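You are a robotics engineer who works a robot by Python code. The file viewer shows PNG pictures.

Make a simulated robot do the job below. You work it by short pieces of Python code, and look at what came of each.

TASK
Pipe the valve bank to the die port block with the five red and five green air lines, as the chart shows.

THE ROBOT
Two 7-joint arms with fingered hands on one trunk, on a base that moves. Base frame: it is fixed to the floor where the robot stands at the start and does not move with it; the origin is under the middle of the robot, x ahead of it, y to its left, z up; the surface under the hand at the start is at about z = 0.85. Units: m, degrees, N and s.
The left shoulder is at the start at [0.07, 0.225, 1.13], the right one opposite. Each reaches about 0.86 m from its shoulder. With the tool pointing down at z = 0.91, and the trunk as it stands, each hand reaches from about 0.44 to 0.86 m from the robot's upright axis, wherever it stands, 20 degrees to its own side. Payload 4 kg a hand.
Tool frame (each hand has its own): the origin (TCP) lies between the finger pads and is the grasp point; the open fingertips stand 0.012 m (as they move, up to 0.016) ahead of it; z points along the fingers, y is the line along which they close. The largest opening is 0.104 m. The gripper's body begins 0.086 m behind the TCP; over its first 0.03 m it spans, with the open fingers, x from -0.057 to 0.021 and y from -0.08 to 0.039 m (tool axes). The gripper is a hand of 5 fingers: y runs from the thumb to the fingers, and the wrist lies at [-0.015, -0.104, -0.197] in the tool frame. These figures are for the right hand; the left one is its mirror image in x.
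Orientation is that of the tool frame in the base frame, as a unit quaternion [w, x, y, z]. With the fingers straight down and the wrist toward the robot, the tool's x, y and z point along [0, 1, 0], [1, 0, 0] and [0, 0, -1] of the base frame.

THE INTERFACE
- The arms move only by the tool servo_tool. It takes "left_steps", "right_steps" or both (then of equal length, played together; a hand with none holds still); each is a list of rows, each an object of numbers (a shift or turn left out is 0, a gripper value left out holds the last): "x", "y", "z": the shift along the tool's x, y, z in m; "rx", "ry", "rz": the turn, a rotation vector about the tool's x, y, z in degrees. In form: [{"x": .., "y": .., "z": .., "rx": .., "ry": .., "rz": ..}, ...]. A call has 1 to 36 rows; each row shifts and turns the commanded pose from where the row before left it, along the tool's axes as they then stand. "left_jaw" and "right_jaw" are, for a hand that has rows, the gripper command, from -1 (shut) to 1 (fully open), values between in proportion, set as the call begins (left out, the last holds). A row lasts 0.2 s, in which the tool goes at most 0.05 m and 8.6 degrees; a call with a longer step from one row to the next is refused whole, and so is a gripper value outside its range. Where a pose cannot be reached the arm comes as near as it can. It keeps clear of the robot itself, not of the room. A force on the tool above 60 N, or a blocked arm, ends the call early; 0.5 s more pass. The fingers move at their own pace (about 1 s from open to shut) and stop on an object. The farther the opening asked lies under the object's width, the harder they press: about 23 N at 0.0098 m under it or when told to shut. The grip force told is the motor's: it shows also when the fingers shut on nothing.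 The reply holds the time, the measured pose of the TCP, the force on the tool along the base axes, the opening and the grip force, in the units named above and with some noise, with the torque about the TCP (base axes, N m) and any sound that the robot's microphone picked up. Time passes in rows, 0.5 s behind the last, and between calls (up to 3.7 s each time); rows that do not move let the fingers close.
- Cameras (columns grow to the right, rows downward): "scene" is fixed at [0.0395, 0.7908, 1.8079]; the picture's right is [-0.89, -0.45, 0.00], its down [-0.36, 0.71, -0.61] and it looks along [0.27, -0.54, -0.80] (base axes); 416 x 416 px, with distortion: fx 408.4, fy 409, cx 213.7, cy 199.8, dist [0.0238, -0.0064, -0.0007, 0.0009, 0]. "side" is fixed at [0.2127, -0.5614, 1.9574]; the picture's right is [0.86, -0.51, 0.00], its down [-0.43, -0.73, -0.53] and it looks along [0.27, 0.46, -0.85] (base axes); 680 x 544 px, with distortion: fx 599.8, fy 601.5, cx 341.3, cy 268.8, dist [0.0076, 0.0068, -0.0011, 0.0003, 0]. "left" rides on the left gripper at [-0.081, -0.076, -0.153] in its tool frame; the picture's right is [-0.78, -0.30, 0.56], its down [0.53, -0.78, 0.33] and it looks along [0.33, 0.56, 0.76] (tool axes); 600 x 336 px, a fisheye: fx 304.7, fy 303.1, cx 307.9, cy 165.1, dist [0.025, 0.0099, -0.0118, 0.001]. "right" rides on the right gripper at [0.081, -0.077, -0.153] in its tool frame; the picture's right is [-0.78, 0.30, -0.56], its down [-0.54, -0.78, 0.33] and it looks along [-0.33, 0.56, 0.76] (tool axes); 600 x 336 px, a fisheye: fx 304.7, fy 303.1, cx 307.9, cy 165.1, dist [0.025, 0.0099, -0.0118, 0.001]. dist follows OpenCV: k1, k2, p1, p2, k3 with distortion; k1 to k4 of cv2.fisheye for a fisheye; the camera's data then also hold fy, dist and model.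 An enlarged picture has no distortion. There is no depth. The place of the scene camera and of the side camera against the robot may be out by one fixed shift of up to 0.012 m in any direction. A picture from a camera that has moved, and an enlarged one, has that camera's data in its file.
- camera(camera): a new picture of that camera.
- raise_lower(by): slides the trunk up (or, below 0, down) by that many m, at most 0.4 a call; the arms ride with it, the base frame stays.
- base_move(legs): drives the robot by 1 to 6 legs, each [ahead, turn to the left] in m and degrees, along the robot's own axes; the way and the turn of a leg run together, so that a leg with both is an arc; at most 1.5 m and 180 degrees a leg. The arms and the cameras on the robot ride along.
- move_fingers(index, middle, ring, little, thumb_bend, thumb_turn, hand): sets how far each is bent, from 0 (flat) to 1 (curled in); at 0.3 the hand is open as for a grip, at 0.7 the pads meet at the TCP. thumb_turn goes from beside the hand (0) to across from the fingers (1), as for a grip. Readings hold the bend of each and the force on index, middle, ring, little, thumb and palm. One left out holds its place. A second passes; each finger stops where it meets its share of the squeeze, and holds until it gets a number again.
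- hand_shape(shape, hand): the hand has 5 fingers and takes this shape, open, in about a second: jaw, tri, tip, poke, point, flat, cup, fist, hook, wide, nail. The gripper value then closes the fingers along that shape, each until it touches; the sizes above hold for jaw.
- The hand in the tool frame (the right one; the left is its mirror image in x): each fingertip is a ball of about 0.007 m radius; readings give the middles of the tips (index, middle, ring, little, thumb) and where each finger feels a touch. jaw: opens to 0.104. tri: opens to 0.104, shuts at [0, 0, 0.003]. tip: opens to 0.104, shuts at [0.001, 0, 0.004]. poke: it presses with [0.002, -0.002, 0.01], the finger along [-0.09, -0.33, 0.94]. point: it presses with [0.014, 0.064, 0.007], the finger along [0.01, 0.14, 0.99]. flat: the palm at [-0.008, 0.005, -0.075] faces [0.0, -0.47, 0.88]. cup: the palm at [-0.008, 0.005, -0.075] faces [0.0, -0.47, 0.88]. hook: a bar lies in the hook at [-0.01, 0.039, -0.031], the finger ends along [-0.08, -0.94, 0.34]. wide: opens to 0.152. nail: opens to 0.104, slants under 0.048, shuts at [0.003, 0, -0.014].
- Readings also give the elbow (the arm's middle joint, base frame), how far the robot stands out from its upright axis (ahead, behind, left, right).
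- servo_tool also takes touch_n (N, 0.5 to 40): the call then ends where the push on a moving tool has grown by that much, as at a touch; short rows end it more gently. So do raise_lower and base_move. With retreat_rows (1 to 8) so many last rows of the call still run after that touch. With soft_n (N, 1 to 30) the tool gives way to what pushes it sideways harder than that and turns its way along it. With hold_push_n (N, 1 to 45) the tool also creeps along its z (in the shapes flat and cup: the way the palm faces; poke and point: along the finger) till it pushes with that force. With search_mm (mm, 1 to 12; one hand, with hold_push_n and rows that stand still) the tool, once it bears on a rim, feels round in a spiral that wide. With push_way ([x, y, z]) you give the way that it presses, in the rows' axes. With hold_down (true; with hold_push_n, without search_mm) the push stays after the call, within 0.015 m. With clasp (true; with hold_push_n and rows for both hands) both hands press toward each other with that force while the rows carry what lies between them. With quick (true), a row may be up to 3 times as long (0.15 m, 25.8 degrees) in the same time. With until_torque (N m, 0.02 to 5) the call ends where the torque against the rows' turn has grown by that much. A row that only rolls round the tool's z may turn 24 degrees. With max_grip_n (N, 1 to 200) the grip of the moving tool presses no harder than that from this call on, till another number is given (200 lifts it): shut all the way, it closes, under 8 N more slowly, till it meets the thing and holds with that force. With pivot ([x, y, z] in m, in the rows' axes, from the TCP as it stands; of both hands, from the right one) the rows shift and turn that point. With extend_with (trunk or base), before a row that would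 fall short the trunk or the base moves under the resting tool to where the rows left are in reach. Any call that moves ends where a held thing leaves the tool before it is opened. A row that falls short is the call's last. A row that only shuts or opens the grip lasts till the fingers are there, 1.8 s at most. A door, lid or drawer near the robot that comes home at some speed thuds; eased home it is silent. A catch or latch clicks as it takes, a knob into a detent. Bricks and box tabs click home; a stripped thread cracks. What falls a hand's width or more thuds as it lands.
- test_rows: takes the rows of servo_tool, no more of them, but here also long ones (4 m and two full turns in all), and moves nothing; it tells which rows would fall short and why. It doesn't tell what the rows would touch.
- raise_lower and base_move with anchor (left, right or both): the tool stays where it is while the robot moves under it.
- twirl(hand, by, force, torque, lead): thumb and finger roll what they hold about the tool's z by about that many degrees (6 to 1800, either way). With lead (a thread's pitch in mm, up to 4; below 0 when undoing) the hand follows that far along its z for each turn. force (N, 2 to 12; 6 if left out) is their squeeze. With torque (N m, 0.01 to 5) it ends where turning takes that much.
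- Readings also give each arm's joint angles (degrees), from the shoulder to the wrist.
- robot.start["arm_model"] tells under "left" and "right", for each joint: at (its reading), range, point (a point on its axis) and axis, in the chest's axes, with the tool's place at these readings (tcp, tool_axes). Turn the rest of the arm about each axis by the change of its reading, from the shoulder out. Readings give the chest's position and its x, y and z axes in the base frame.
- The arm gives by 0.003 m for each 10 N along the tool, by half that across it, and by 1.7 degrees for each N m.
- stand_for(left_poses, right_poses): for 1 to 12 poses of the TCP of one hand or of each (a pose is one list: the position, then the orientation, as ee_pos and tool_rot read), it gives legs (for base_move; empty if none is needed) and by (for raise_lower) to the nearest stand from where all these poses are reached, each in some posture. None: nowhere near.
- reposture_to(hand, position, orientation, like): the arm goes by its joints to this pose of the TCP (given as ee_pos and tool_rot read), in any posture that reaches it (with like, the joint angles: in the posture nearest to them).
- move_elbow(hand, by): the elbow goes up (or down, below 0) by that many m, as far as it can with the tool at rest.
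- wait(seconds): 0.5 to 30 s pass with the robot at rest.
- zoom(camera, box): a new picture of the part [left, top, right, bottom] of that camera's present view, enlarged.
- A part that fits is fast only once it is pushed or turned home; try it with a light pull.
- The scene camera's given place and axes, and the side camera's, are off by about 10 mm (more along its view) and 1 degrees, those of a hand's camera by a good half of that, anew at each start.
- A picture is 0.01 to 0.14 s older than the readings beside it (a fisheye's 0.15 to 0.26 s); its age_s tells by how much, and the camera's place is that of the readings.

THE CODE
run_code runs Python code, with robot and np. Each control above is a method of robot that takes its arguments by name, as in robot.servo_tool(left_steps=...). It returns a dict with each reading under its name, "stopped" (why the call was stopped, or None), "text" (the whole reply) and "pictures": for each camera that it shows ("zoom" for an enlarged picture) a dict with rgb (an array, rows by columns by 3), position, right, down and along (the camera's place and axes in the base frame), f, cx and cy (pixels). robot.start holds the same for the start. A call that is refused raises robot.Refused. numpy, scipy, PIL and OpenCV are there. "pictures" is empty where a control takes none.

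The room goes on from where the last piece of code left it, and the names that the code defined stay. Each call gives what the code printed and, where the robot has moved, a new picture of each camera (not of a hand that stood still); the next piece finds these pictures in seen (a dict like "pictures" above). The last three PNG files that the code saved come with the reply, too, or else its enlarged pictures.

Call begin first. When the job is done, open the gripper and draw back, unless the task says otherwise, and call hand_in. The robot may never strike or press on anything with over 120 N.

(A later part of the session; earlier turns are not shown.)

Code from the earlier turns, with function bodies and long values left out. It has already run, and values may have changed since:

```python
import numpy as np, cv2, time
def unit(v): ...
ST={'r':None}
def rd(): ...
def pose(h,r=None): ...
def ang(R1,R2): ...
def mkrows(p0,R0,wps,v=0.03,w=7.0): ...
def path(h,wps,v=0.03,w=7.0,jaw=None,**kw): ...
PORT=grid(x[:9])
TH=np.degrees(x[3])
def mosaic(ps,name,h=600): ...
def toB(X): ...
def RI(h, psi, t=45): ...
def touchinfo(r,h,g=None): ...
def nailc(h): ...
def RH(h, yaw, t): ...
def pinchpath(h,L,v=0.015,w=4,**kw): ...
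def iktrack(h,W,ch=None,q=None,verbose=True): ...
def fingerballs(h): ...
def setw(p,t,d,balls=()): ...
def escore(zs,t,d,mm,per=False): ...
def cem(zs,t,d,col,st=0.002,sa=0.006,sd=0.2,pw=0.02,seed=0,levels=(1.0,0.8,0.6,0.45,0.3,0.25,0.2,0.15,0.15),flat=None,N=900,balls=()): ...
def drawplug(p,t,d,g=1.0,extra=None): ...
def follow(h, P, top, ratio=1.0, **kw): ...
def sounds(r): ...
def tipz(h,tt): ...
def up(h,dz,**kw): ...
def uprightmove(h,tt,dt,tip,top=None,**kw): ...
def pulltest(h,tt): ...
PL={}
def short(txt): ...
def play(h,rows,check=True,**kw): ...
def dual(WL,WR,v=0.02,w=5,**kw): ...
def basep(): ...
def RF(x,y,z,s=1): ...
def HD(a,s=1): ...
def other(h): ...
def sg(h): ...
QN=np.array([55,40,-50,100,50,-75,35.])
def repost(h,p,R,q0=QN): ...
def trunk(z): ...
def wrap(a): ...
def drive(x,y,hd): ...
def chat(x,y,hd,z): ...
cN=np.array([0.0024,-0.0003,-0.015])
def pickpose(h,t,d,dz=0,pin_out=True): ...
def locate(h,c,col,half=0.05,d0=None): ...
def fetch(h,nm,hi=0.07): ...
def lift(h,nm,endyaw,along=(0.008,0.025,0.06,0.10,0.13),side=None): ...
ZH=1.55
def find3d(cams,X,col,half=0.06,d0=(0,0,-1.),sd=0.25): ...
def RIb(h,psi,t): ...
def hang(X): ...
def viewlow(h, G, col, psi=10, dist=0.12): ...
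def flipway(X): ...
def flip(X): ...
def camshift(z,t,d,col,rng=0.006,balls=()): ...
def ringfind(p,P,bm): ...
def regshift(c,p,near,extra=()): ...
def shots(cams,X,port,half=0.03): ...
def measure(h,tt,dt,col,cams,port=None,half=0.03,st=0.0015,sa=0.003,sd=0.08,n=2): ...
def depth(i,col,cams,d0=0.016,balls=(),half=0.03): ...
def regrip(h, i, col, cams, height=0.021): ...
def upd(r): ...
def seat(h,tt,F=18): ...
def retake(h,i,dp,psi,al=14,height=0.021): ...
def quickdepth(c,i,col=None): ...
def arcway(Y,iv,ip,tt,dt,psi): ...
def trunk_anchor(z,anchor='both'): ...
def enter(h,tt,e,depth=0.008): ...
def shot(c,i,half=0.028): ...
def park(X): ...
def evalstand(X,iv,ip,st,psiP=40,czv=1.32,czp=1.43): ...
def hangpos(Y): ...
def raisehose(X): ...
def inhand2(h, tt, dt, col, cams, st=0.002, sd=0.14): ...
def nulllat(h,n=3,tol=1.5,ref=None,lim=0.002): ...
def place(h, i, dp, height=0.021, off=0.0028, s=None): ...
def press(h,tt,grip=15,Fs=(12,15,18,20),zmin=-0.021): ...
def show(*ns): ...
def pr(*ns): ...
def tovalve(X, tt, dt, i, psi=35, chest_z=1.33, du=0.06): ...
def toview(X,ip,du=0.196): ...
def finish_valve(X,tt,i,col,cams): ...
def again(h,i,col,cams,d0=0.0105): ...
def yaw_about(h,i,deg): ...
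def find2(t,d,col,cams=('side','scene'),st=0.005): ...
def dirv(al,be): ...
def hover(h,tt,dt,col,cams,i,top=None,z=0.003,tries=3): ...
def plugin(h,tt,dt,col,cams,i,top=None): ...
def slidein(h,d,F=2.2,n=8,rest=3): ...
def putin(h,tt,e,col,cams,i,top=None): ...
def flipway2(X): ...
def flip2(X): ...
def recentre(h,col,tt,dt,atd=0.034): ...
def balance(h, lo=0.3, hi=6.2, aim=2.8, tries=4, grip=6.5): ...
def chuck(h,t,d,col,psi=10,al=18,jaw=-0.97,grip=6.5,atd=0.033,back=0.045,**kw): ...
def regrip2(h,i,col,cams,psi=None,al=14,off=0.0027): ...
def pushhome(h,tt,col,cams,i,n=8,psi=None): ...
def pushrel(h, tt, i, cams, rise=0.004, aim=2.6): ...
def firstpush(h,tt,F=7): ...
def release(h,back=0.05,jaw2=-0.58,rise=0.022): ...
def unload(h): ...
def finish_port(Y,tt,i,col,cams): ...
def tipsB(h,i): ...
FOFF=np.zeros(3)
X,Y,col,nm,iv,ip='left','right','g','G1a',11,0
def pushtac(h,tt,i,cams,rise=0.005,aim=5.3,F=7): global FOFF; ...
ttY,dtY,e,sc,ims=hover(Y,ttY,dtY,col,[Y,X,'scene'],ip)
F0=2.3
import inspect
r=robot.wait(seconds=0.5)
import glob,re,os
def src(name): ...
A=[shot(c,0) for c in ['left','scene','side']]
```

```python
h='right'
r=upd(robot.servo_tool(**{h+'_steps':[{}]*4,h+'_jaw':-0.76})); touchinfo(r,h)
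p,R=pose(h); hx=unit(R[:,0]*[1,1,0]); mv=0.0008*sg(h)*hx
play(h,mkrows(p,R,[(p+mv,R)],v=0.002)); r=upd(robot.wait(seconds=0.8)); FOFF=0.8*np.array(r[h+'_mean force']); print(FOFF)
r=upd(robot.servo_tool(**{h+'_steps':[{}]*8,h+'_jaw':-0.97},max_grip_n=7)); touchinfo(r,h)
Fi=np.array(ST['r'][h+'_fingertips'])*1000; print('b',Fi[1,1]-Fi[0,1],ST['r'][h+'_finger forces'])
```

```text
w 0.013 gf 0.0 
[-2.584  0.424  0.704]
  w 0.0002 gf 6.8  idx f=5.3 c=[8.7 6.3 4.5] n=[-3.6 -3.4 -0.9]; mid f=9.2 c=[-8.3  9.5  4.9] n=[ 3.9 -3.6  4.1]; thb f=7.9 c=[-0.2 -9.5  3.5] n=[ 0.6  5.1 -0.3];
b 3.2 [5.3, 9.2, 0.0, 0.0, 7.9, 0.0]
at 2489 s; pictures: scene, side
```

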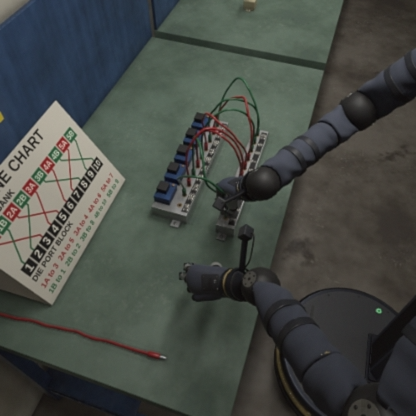

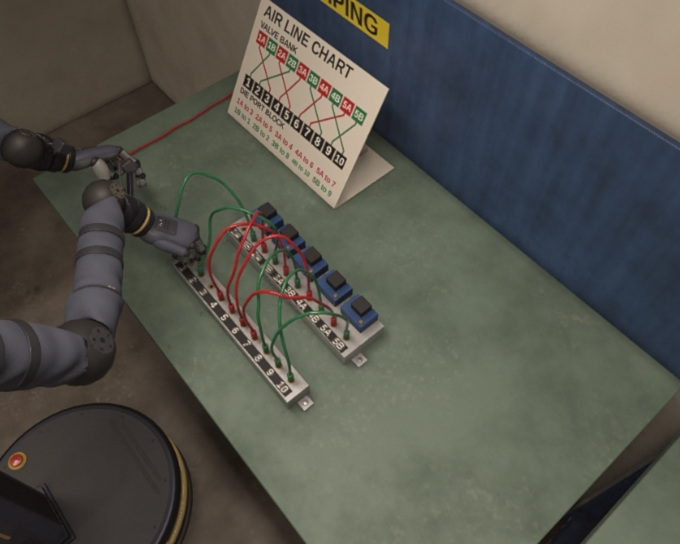

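```python
p,R=pose(Y); ttY=R.T@(PORT[0]-[0,0,0.0105]-p); ok=press(Y,ttY,grip=15,Fs=(13,16,19,22),zmin=-0.022)
A=[shot(c,0) for c in ['left','scene','side']]; mosaic(A,'b.png',400); tipsB('right',0); touchinfo(ST['r'],Y)
```

```text
w 0.0002 gf 15.1  idx f=8.9 c=[9.1 5.7 4.5] n=[-3.3 -3.  -0.2]; mid f=13.9 c=[-9.2  8.8  5.3] n=[ 5.3 -2.9  4.8]; thb f=14.4 c=[-0.2 -9.5  3.5] n=[-0.1  3.9  0.1];
 push 13 lat [ 1.4 -0.8] tip z -11.9 [-0.9, -0.9, 11.2] None [] [9.7, 15.1, 0.1, 0.0, 16.0, 0.1]
 push 16 lat [ 1.5 -2.4] tip z -13.6 [-0.5, -0.9, 14.5] None [] [9.5, 15.1, 0.0, 0.0, 16.7, 0.1]
 push 19 lat [ 1.8 -1.8] tip z -16.6 [0.0, -0.5, 13.5] None ['heard: snap'] [9.5, 14.5, 0.1, 0.0, 16.3, 0.0]
 seat tip z -16.7 -> -16.8 [-0.7, -1.4, 16.6] [9.4, 15.1, 0.0, 0.0, 17.3, 0.0]
snap [(2497.3, 'heard: snap')]
[[-5.9, 9.5, 21.1], [9.9, 2.6, 19.3], [18.2, -18.0, 88.6], [28.7, -27.2, 92.9], [-7.5, -6.7, 21.5]] port in tool [-1.7  0.4  3.4]
  w 0.0002 gf 15.2  idx f=9.4 c=[8.9 4.  3.9] n=[-4.1 -1.1  0.1]; mid f=15.1 c=[-7.8  8.8  4.8] n=[ 3.9 -2.8  4.2]; thb f=17.3 c=[-0.2 -9.5  3.5] n=[-0.5  5.3 -1.4];
at 2499 s; pictures: scene, right, side, b.png
```

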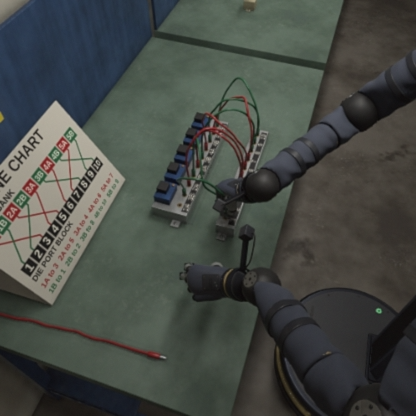

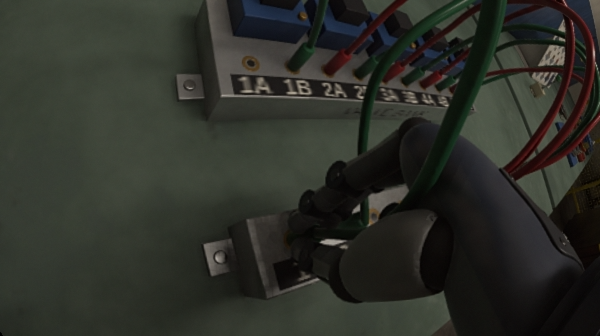

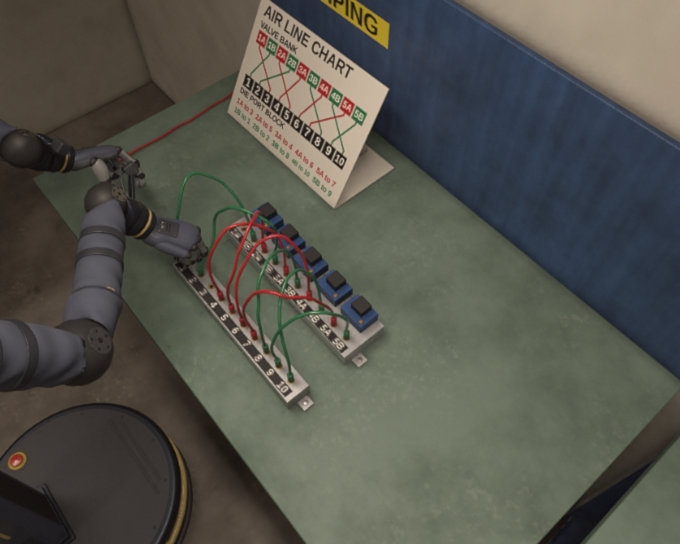

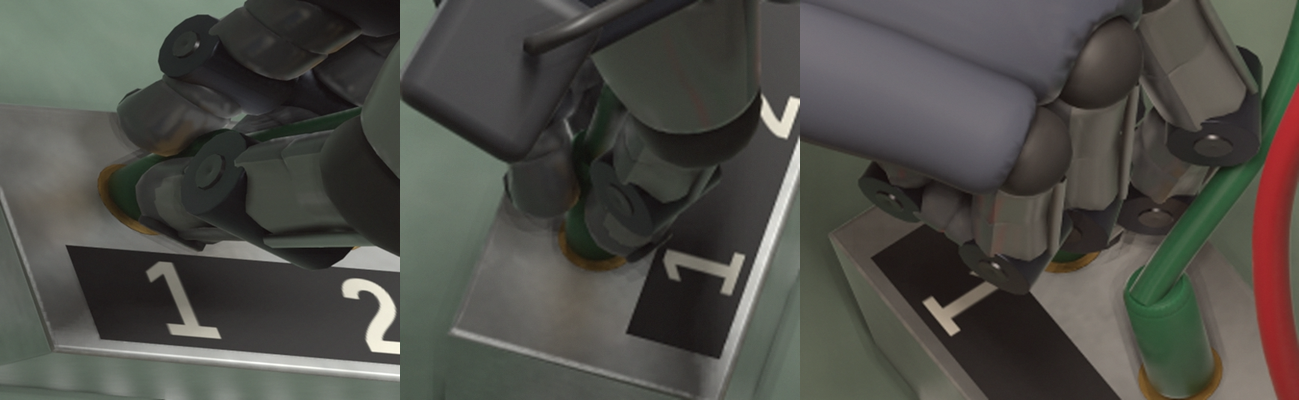

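```python
F0=0.0; FOFF=np.zeros(3)
okf=finish_port(Y,ttY,0,'g',[X,'scene','side']); print(okf)
```

```text
pull: Fz -3.9 tip z -13.8 []
  w 0.0083 gf 0.0  mid f=0.5 c=[-9.3 10.8  3. ] n=[ 5.2 -4.8  0.3];
  w 0.0231 gf 0.1 
  w 0.0217 gf 0.0 
  reg left [2] [-0.4 -0.6  0.5]
port 0 tip-port mm [ -0.93   0.8  -15.04] tilt [-1.1  1.7] [0.37 0.42 0.44]
True
at 2519 s; pictures: scene, right, side, a.png
```

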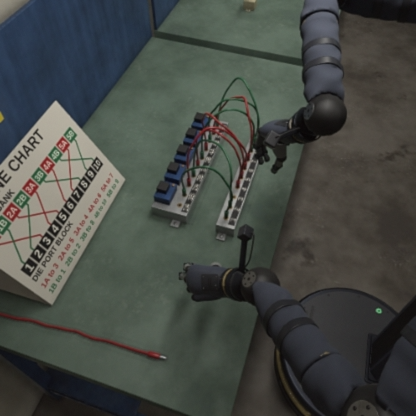

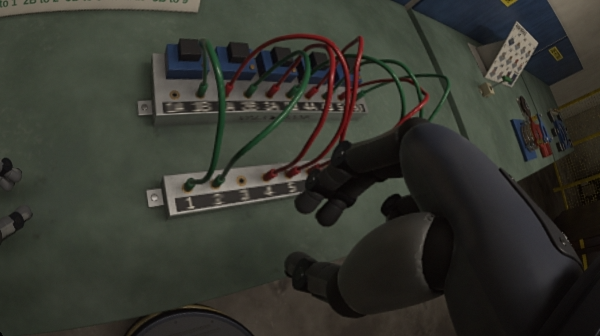

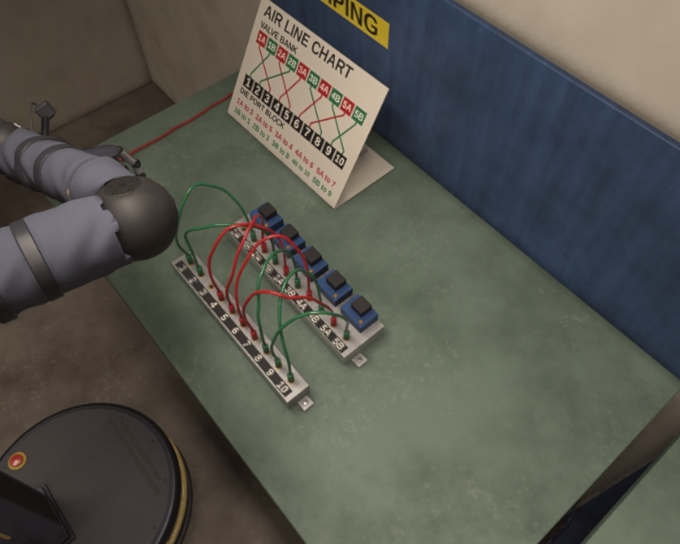

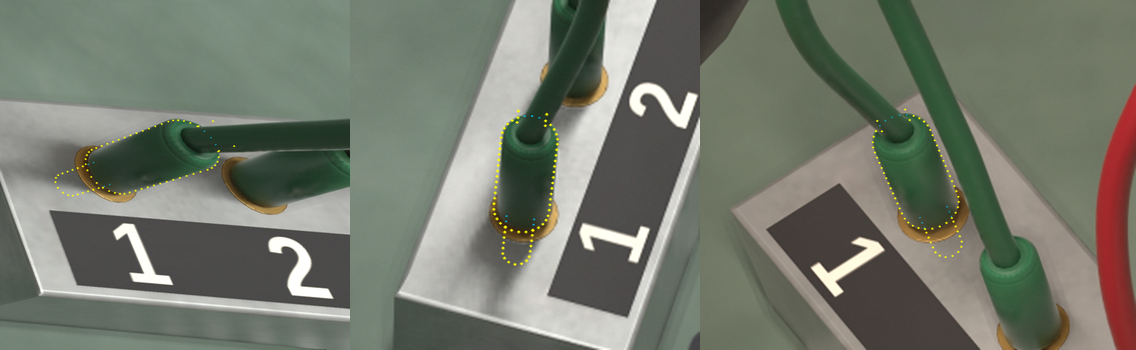

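```python
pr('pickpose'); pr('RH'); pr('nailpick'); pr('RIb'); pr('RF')
t,d,col=PL['R2a']
for st in [(-0.3,0.3,10),(-0.25,0.3,20),(-0.25,0.25,25),(-0.3,0.2,25),(-0.3,0.25,35),(-0.2,0.15,35),(-0.2,0.15,45),(-0.3,0.35,0),(-0.3,0.4,0),(-0.3,0.45,-10),(-0.25,0.3,10),(-0.21,0.2,20)]:
    print(st); iktrack('left',[pickpose('left',t,d,0,True)],chat(*st,1.19),QN,True)
print(robot.start['arm_model']['left'])
```

```text
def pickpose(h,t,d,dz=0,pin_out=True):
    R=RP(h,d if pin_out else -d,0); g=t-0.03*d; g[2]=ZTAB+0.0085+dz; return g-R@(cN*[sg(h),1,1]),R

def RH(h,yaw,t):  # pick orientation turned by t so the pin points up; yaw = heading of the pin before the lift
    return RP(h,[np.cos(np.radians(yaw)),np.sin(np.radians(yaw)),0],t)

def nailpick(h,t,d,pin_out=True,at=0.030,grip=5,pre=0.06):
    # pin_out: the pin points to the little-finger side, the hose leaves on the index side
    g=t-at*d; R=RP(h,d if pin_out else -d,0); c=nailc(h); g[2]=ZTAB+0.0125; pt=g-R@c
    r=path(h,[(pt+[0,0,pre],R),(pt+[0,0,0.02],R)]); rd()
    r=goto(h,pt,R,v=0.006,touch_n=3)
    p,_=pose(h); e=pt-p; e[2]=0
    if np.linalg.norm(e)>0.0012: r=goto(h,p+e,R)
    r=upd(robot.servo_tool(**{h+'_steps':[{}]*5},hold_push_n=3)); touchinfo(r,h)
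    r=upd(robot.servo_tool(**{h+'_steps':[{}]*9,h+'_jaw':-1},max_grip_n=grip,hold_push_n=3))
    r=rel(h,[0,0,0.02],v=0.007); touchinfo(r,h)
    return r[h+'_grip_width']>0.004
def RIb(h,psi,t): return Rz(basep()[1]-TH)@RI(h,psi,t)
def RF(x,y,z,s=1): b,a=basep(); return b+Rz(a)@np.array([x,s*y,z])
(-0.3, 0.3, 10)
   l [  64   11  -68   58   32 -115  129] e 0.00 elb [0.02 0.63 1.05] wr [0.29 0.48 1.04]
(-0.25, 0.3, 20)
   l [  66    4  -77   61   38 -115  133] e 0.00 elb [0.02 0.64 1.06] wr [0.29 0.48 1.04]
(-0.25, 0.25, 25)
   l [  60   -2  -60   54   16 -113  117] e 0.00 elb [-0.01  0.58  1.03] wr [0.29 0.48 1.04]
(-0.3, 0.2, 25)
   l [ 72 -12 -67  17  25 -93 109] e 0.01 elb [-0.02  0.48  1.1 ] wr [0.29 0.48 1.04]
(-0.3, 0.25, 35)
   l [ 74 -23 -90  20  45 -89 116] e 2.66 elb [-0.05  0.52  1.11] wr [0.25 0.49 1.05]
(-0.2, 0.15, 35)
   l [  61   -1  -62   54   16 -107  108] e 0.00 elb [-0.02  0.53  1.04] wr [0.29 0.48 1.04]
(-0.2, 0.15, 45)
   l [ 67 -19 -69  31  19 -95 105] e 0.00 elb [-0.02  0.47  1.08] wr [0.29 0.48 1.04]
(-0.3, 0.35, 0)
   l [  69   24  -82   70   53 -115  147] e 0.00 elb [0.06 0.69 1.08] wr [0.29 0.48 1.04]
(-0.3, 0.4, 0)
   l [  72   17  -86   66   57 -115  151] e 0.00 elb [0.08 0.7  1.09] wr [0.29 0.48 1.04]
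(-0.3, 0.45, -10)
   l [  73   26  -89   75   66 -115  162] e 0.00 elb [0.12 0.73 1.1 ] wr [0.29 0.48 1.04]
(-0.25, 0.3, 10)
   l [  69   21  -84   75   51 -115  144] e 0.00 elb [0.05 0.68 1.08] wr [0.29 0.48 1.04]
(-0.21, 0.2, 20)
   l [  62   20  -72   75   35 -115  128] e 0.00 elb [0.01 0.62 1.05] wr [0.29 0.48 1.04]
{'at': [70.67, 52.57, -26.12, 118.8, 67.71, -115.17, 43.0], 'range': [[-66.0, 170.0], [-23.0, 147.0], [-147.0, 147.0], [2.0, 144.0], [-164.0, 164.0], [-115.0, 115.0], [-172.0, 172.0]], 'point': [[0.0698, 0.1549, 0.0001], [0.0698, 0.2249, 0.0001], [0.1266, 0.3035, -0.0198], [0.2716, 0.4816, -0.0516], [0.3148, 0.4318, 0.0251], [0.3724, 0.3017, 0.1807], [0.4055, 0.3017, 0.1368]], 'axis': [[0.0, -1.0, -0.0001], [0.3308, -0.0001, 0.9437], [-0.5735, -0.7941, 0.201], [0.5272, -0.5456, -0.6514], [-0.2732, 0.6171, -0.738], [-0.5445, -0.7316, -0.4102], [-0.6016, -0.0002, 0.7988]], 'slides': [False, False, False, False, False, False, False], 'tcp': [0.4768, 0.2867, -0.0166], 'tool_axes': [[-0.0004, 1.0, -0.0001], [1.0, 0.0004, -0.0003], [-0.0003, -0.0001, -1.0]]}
at 2519 s; pictures: none, as the robot has not moved
```

```python
X='left';Y='right';col='r';iv=10;ip=2
t,d,col=PL['R2a']; g=t-0.03*d
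LL=[((0.275,0.586,0.89),194,0),((0.20,0.575,0.90),175,5),((0.145,0.605,0.90),138,10),((0.135,0.67,0.92),108,18),((0.16,0.68,0.98),100,32),((0.20,0.66,1.07),90,52),((0.23,0.64,1.17),78,68),((0.26,0.62,1.29),70,82)]
c=nailc(X)
Wt=[pickpose('left',t,d,0.07,True),pickpose('left',t,d,0,True)]+[(np.array(p)-RH(X,yw,tl)@c,RH(X,yw,tl)) for p,yw,tl in LL]
for st in [(-0.2,0.15,35),(-0.22,0.17,35)]:
    print(st,toB(np.r_[st[:2],0])); o=iktrack('left',Wt,chat(*st,1.19),QN,True)
print(toB(np.r_[-0.2115,0.1093,0]),TH)
im=robot.camera(camera='scene')['pictures']['scene']; 
z=robot.zoom(camera='side',box=[20,40,300,220])
```

```text
(-0.2, 0.15, 35) [-0.0385 -0.4968  0.    ]
   l [  55  -10  -33   60  -18 -115   88] e 0.00 elb [-0.01  0.48  1.02] wr [0.29 0.48 1.11]
   l [  51  -10  -33   54  -18 -107   93] e 0.00 elb [-0.02  0.47  1.  ] wr [0.29 0.48 1.04]
   l [  52   -9  -33   61  -18 -114   89] e 0.00 elb [-0.02  0.48  1.01] wr [0.28 0.48 1.09]
   l [  35  -10  -23   90  -35 -115   54] e 0.00 elb [-0.07  0.44  0.94] wr [0.19 0.47 1.1 ]
   l [  27    7  -22  111  -12 -107   24] e 0.00 elb [-0.15  0.5   0.91] wr [0.09 0.52 1.1 ]
   l [ 29  20 -16 111  12 -95  -3] e 0.00 elb [-0.19  0.56  0.93] wr [0.05 0.6  1.12]
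   l [ 39  20 -24 110   8 -97 -11] e 0.00 elb [-0.16  0.58  0.96] wr [0.07 0.57 1.16]
   l [ 50  19 -35 112   1 -99 -21] e 0.00 elb [-0.12  0.6   1.  ] wr [0.1  0.51 1.21]
   l [ 60  18 -39 113   3 -94 -33] e 0.00 elb [-0.09  0.61  1.05] wr [0.09 0.49 1.26]
   l [ 73  16 -40 108   7 -89 -43] e 0.00 elb [-0.06  0.62  1.11] wr [0.1  0.47 1.34]
(-0.22, 0.17, 35) [-0.0616 -0.5132  0.    ]
   l [  68   -4  -61   53   18 -113  107] e 0.00 elb [-0.02  0.54  1.08] wr [0.29 0.48 1.11]
   l [  63   -6  -63   46   16 -105  109] e 0.00 elb [-0.02  0.52  1.05] wr [0.29 0.48 1.04]
   l [  66   -3  -62   54   18 -112  108] e 0.00 elb [-0.02  0.54  1.06] wr [0.28 0.48 1.09]
   l [  69   15  -76   86   35 -115  107] e 0.00 elb [-0.08  0.62  1.08] wr [0.19 0.47 1.1 ]
   l [ 70  35 -82 108  36 -96  79] e 0.00 elb [-0.17  0.69  1.1 ] wr [0.09 0.52 1.1 ]
   l [ 75  48 -84 109  40 -74  44] e 0.00 elb [-0.24  0.71  1.13] wr [0.05 0.6  1.12]
   l [ 83  43 -86 108  38 -80  33] e 0.00 elb [-0.2   0.71  1.16] wr [0.07 0.57 1.16]
   l [ 93  34 -90 109  32 -87  22] e 0.00 elb [-0.16  0.7   1.2 ] wr [0.1  0.51 1.21]
   l [102  32 -91 110  29 -83  10] e 0.00 elb [-0.15  0.69  1.25] wr [0.09 0.49 1.26]
   l [111  28 -89 105  29 -77  -3] e 0.00 elb [-0.14  0.67  1.3 ] wr [0.1  0.47 1.34]
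[-0.0003 -0.5149  0.    ] 9.589515949890227
at 2519 s; pictures: 3891_zoom.png
```

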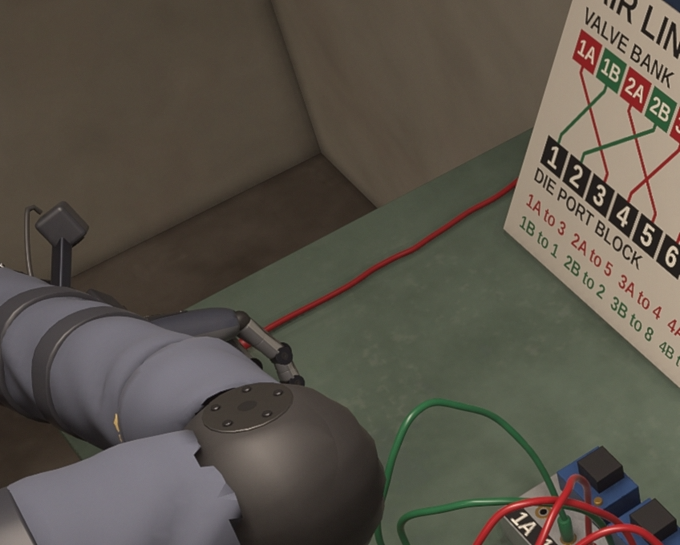

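```python
park(X); drive(-0.22,0.17,35); trunk(1.19)
upd(robot.hand_shape(shape='nail',hand=X)); r=upd(robot.servo_tool(**{X+'_steps':[{}]*2,X+'_jaw':-0.5}))
for h in (X,Y): print(h,r[h+'_ee_pos'],r[h+'_joint angles'],r[h+'_elbow'],r[h+'_ft_force'])
```

```text
repost left None [52.4, 64.0, -41.1, 119.9, 59.0, -80.8, 47.1]
park left [52.4, 64.0, -41.1, 119.9, 59.0, -80.8, 47.1]
repost right None [92.8, 64.3, -64.5, 127.6, 48.4, -73.4, -14.6]
park right [92.8, 64.3, -64.5, 127.6, 48.4, -73.4, -14.6]
legs [[0.0, 87.971], [0.061, 0.0], [0.0, -62.971]]
None [-0.2219, 0.1718, 33.9] []
left [0.0571, 0.6937, 1.0166] [52.6, 63.8, -41.1, 119.8, 59.2, -80.9, 47.1] [-0.337, 0.711, 1.1082] [0.3, -0.1, -0.4]
right [0.3969, 0.2578, 1.227] [92.5, 64.5, -64.4, 127.9, 48.1, -73.3, -14.5] [0.2578, -0.1312, 1.208] [-0.3, -0.6, 0.1]
at 2545 s; pictures: scene, right, left, side
```

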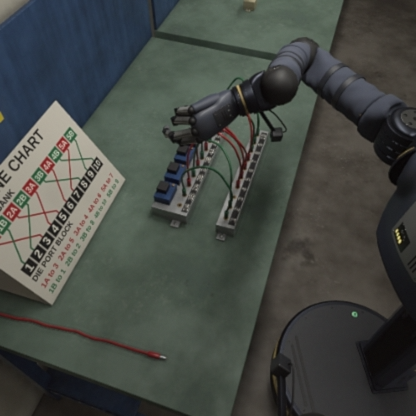

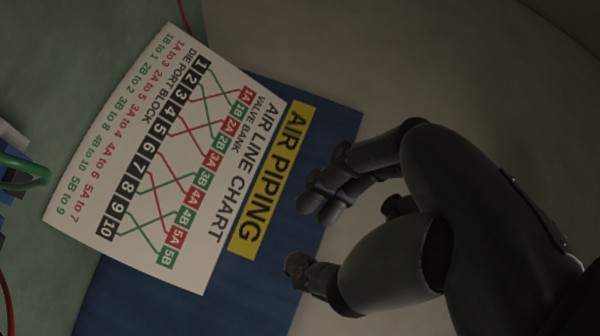

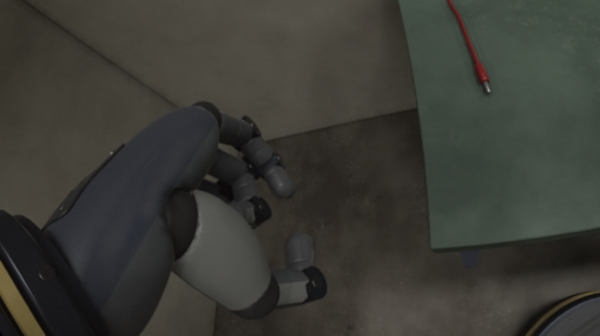

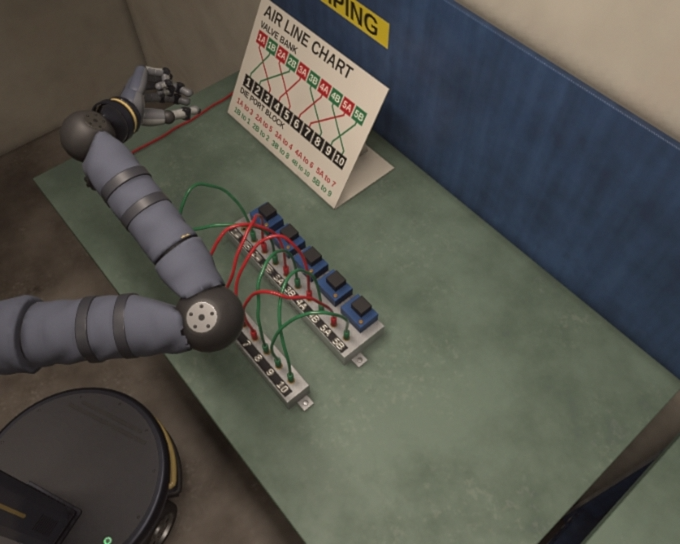

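```python
t,d,col=PL['R2a']
p,R=pickpose(X,t,d,0.07); p0,R0=pose(X)
o=iktrack(X,[(p0,R0),((p0+p)/2*[1,1,0]+[0,0,0.98],RH(X,160,0)),(np.r_[p[:2],0.96],R),(p,R),pickpose(X,t,d,0)])
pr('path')
```

```text
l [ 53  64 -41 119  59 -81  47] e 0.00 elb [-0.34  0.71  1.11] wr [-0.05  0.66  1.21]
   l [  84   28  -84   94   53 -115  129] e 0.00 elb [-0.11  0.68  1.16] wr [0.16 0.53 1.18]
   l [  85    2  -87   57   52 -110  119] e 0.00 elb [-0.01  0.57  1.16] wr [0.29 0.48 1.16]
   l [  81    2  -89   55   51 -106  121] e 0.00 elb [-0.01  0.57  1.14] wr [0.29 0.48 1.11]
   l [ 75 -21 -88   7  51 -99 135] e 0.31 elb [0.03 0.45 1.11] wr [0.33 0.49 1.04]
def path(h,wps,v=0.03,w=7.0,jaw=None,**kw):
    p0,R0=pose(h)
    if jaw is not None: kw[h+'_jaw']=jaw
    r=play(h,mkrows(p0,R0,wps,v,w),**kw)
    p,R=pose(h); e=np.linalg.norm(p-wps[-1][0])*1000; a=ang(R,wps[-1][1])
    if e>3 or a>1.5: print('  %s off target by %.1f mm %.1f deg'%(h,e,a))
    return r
at 2545 s; pictures: none, as the robot has not moved
```

```python
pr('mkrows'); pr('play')
p0,R0=pose(X)
W=[((p0+p)/2*[1,1,0]+[0,0,0.98],RH(X,150,0)),(p+[0,0,0.02],R),(p,R),pickpose(X,t,d,0)]+[(np.array(pp)-RH(X,yw,tl)@nailc(X),RH(X,yw,tl)) for pp,yw,tl in LL]
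rows=mkrows(p0,R0,W,0.1,20)
print(len(rows)); print(robot.test_rows(**{X+'_steps':rows[:36]})['text'])
```

```text
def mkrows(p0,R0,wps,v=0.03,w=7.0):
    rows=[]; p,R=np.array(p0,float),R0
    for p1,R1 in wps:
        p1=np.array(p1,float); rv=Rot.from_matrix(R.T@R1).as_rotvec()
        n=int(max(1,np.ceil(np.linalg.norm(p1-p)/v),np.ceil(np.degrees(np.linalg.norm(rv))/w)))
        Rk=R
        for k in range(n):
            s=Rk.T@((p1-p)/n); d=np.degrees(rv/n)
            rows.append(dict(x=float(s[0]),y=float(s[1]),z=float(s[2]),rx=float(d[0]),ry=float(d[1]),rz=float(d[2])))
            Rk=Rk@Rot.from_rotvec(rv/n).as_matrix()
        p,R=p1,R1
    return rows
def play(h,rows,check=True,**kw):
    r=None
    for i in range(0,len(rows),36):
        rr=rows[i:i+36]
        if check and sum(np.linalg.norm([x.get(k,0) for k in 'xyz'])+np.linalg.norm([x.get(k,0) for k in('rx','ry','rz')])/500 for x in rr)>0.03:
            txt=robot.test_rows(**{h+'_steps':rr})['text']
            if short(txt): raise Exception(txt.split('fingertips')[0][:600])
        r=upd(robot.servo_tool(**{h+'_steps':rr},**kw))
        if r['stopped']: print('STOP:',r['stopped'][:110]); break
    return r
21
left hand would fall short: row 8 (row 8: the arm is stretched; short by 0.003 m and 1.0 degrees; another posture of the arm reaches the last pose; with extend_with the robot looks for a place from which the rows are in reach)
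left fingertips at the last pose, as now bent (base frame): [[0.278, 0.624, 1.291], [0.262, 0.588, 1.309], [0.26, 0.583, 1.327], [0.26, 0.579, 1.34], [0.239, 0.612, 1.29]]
at 2545 s; pictures: scene, side
```

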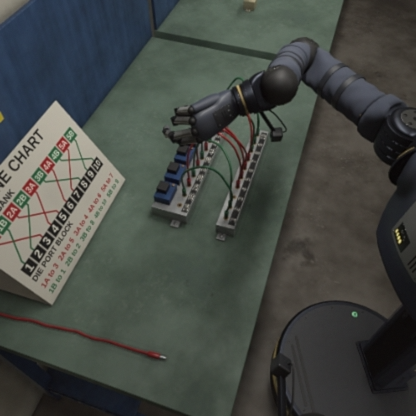

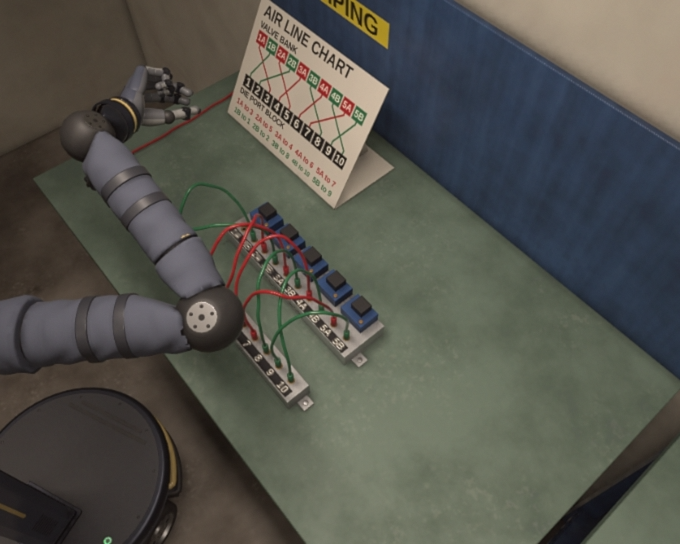

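```python
r=path(X,W[:3],v=0.025,w=6); r=rd(); print(r[X+'_joint angles'],r[X+'_elbow'],r['chest position'])
p0,R0=pose(X); pp,RR=pickpose(X,t,d,0)
rows=mkrows(p0,R0,[(pp,RR)],0.01,5); print(robot.test_rows(**{X+'_steps':rows})['text'])
```

```text
[82.5, 1.6, -93.0, 55.8, 54.7, -103.9, 122.2] [-0.006, 0.5707, 1.1491] [-0.218, 0.1705, 1.1939]
left hand would fall short: row 7, 8, 9, 10, 11, 12, 13, 14, 15, 16, 17, 18, 19, 20, 21 (row 7: the arm is stretched; short by 0.003 m and 4.0 degrees; no clear posture reaches the last pose from here; it does with the base 0.2 m ahead and 0.0 to the left; with extend_with the robot looks for a place from which the rows are in reach)
left fingertips at the last pose, as now bent (base frame): [[0.262, 0.575, 0.859], [0.288, 0.577, 0.893], [0.298, 0.564, 0.902], [0.306, 0.554, 0.908], [0.299, 0.594, 0.861]]
at 2550 s; pictures: scene, left, side
```

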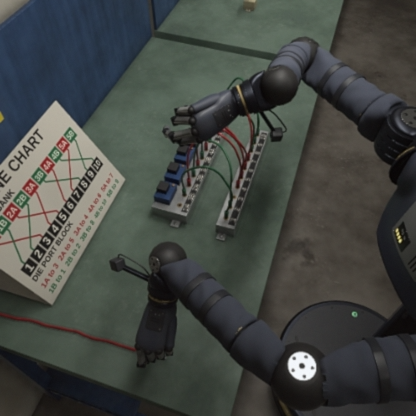

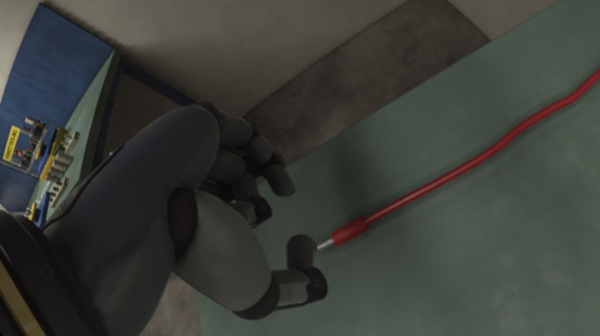

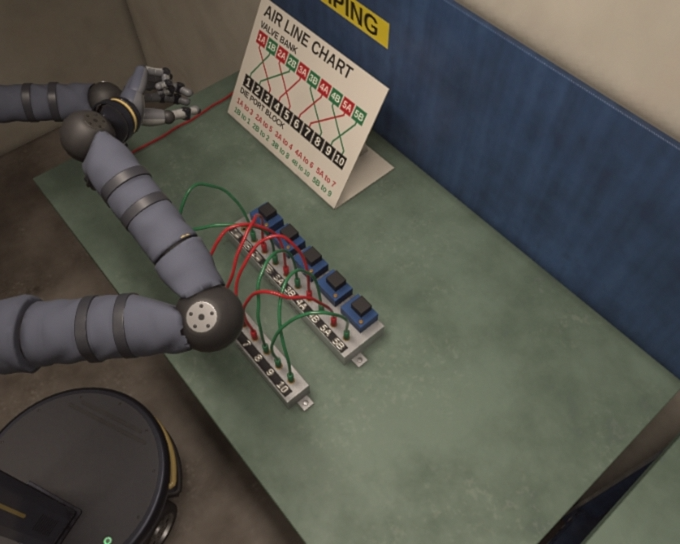

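```python
print(len(rows),p0,pp,p,ang(R0,RR),ang(R0,R)); print(np.round(R0,2)); print(np.round(RR,2)); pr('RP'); print(cN, nailc(X), rows[0])
```

```text
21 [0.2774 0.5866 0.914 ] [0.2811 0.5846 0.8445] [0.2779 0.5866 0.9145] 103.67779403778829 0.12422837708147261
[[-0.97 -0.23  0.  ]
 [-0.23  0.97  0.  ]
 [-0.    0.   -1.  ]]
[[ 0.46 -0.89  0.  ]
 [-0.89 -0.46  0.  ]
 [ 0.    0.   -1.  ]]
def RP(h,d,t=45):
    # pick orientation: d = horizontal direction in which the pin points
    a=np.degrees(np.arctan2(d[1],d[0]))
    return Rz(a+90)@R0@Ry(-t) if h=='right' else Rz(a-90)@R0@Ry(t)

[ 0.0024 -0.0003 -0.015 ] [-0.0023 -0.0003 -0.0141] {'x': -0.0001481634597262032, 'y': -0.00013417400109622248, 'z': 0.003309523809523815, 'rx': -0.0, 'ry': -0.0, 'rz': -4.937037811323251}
at 2550 s; pictures: none, as the robot has not moved
```

```python
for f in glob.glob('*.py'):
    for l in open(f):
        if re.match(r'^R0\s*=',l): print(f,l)
R0=np.array([[0,1,0],[1,0,0],[0,0,-1.]])
pa,Ra=pose(X); pp,RR=pickpose(X,t,d,0); print(ang(Ra,RR),pp-pa)
rows=mkrows(pa,Ra,[(pp,RR)]+[(np.array(q_)-RH(X,yw,tl)@nailc(X),RH(X,yw,tl)) for q_,yw,tl in LL],0.04,8); print(len(rows)); print(robot.test_rows(**{X+'_steps':rows[:36]})['text'])
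print(ang(RI('left',35,17),RI('left',35,17)), np.round(RI('left',0,0),3), np.round(RI('right',0,0),3))
```

```text
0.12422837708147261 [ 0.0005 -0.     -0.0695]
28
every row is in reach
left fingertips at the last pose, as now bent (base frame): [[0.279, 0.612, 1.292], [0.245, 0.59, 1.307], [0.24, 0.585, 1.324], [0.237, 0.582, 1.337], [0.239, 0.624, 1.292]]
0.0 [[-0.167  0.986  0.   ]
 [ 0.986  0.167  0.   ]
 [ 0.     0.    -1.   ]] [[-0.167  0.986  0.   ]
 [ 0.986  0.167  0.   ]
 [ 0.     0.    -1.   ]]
at 2550 s; pictures: scene, side
```

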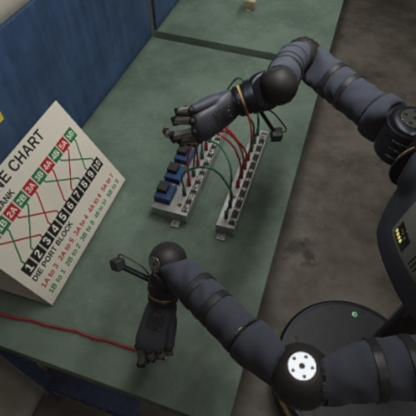

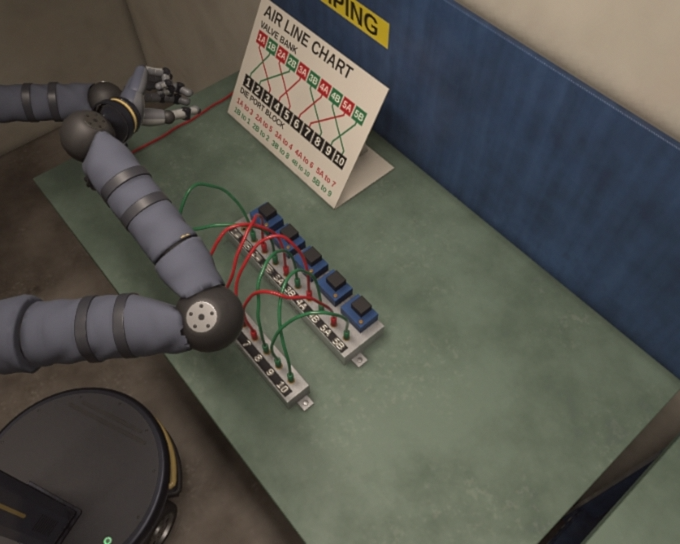

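```python
import types,dis
def gl(co):
    s={i.argval for i in dis.get_instructions(co) if i.opname=='LOAD_GLOBAL'}
    for k_ in co.co_consts:
        if isinstance(k_,types.CodeType): s|=gl(k_)
    return s
mine={'W','Wt','LL','c','g','z','im','o','rows','h','mv','hx','Fi','A','f','l','n','st','src','pp','RR','pa','Ra','p','R','t','d','p0','ok','okf','r','re','os','glob','inspect','types','dis','gl'}
for k_,v_ in list(globals().items()):
    if isinstance(v_,types.FunctionType) and v_.__globals__ is globals():
        u_=gl(v_.__code__)&mine
        if u_: print(k_,u_)
ok=fetch(X,'R2a'); print(ok,ST['r'][X+'_grip_width'],ST['r'][X+'_finger forces'])
```

```text
pr {'inspect'}
short {'re'}
src {'glob', 're'}
gl {'dis', 'types', 'gl'}
  left off target by 3.3 mm 0.1 deg
flat plug [-0.3883  0.02    0.8568] heading -166.4 [0.72]
vs side cam mm [0.2 1.3 0. ]
  w 0.0257 gf 0.1  idx f=1.9 c=[ -2.2  20.3 -14.1] n=[-3.6 -4.1  6.9];
  w 0.007 gf 4.8  idx f=4.0 c=[ -3.5   9.1 -13.6] n=[ 0.4 -4.2  0.7]; thb f=4.1 c=[ -3.9 -12.7 -14.6] n=[1.8 4.8 1. ];
True 0.007 [4.0, 0.0, 0.0, 0.0, 4.1, 0.0]
at 2559 s; pictures: scene, left, side, pick.png
```

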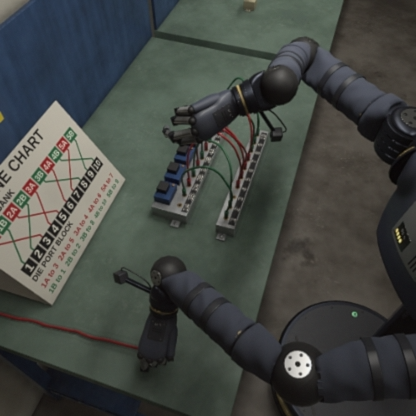

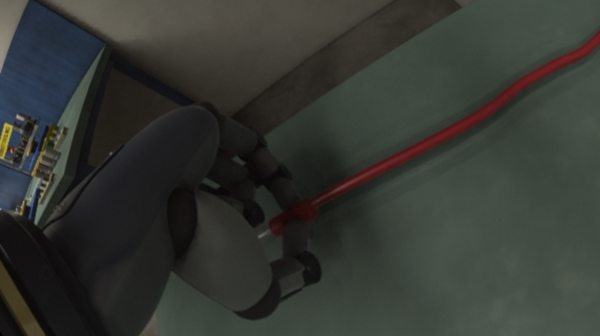

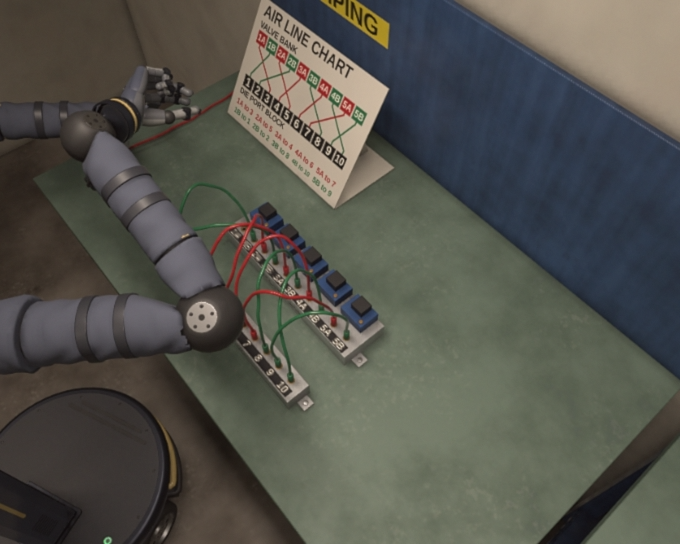

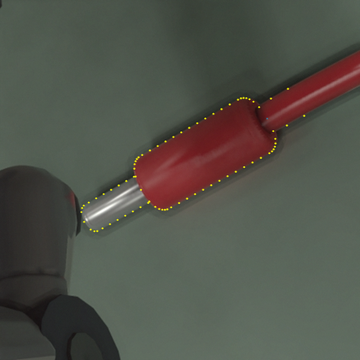

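```python
L1=[((0.235,0.578,0.885),188,2),((0.19,0.575,0.89),172,5),((0.155,0.595,0.895),145,9)]
r=pinchpath(X,[(q_,RH(X,yw,tl)) for q_,yw,tl in L1],v=0.008,w=3); touchinfo(r,X)
```

```text
w 0.0065 gf 4.9  idx f=3.3 c=[ -4.2   9.3 -14.3] n=[ 1.2 -5.1  4.7]; thb f=3.2 c=[ -3.9 -12.7 -14.6] n=[2.8 5.2 2.6];
at 2564 s; pictures: scene, left, side
```

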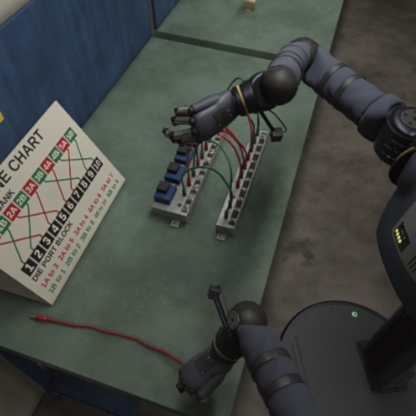

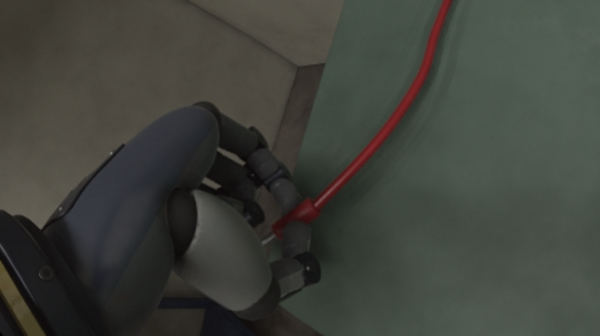

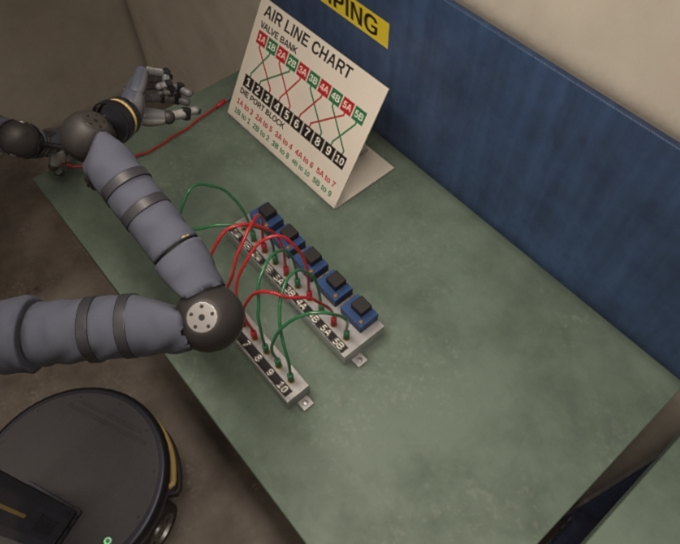

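```python
L2=[((0.145,0.615,0.91),122,16),((0.155,0.62,0.96),106,30),((0.18,0.61,1.06),93,52)]
r=pinchpath(X,[(q_,RH(X,yw,tl)) for q_,yw,tl in L2],v=0.01,w=3.5); touchinfo(r,X)
```

```text
w 0.0058 gf 4.4  idx f=4.2 c=[ -4.2   9.3 -14.3] n=[ 2.9 -4.7  5.8]; thb f=4.3 c=[ -1.4 -13.1 -15.6] n=[3.2 6.7 5.1];
at 2570 s; pictures: scene, left, side
```

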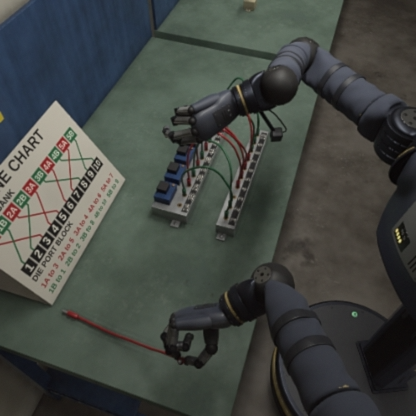

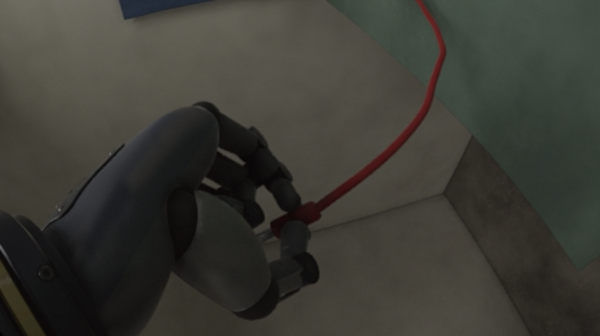

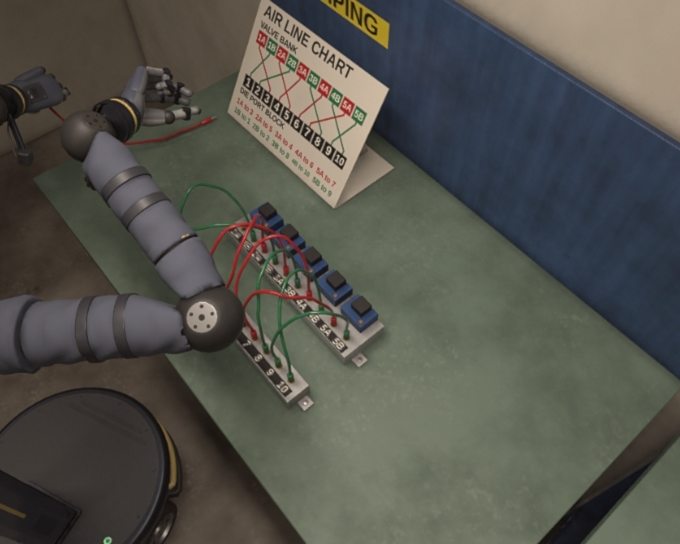

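```python
L3=[((0.215,0.595,1.17),80,68),((0.25,0.57,1.28),70,82)]
r=pinchpath(X,[(q_,RH(X,yw,tl)) for q_,yw,tl in L3],v=0.012,w=3.5); touchinfo(r,X)
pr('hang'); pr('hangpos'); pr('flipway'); print(r[X+'_joint angles'])
```

```text
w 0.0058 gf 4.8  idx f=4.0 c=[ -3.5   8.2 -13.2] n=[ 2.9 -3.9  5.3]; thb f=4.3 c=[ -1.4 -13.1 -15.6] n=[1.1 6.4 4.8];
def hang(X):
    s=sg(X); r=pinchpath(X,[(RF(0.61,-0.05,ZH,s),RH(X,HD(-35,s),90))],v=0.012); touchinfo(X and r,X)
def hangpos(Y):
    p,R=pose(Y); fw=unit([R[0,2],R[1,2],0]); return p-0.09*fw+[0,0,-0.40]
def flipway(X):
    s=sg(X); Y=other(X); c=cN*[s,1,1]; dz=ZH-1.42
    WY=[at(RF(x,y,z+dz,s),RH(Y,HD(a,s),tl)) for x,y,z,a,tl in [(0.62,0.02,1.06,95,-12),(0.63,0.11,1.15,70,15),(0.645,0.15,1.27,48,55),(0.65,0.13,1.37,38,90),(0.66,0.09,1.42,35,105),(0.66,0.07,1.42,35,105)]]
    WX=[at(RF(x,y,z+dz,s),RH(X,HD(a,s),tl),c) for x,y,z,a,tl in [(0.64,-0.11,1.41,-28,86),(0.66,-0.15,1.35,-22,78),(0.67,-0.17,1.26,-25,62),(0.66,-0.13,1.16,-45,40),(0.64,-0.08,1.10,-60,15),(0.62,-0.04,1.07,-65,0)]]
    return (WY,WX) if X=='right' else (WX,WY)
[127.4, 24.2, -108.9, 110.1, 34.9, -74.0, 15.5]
at 2575 s; pictures: scene, left, side
```

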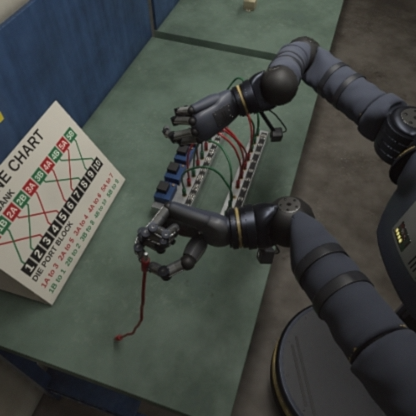

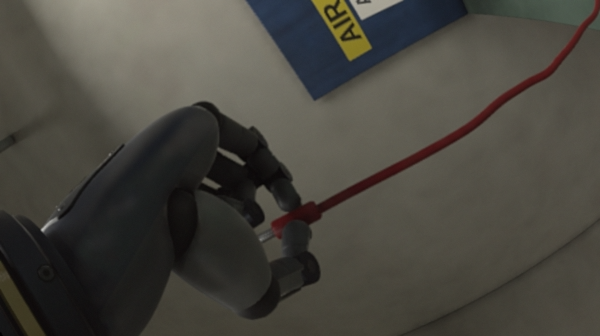

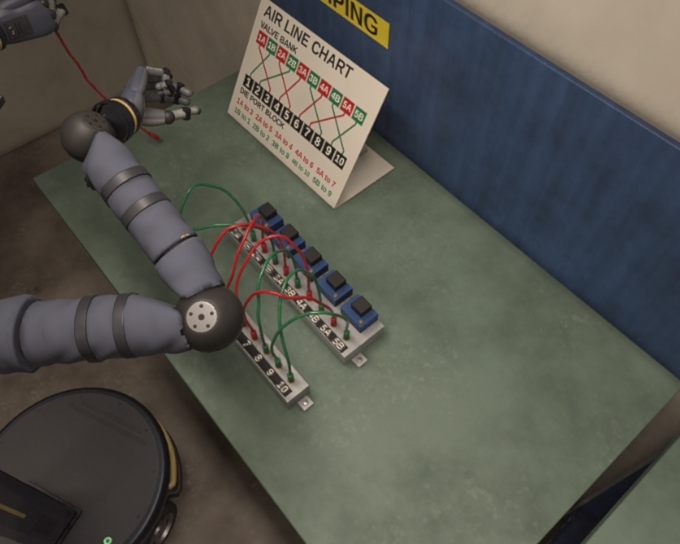

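```python
raisehose(X); drive(-0.22,0.17,10); r=upd(robot.wait(seconds=1.5)); touchinfo(r,X)
G=pose(X)[0]+pose(X)[1]@nailc(X)-[0,0,0.42]; print(ZH,toB(G),[np.round(toB(PORT[i]),3) for i in (10,11,0,2)]); print(r[Y+'_ee_pos'],r[Y+'_joint angles'])
```

```text
w 0.0058 gf 4.6  idx f=4.0 c=[ -3.5   8.2 -13.2] n=[ 3.1 -4.3  4.6]; thb f=4.4 c=[ -1.4 -13.1 -15.6] n=[1.  5.9 6.3];
legs [[0.0, -24.0]]
None [-0.219, 0.1673, 9.9] []
  w 0.0062 gf 5.5  idx f=4.9 c=[ -3.5   8.2 -13.2] n=[ 4.2 -4.5  3.9]; thb f=5.3 c=[ -1.4 -13.1 -15.6] n=[2.1 6.9 5.7];
1.55 [-0.1199  0.0964  1.1306] [array([0.   , 0.135, 0.89 ]), array([0.038, 0.135, 0.89 ]), array([0.  , 0.  , 0.89]), array([ 0.076, -0.   ,  0.89 ])]
[0.379, -0.0006, 1.4735] [92.3, 64.6, -64.3, 128.0, 48.1, -73.3, -14.5]
at 2586 s; pictures: scene, right, left, side
```

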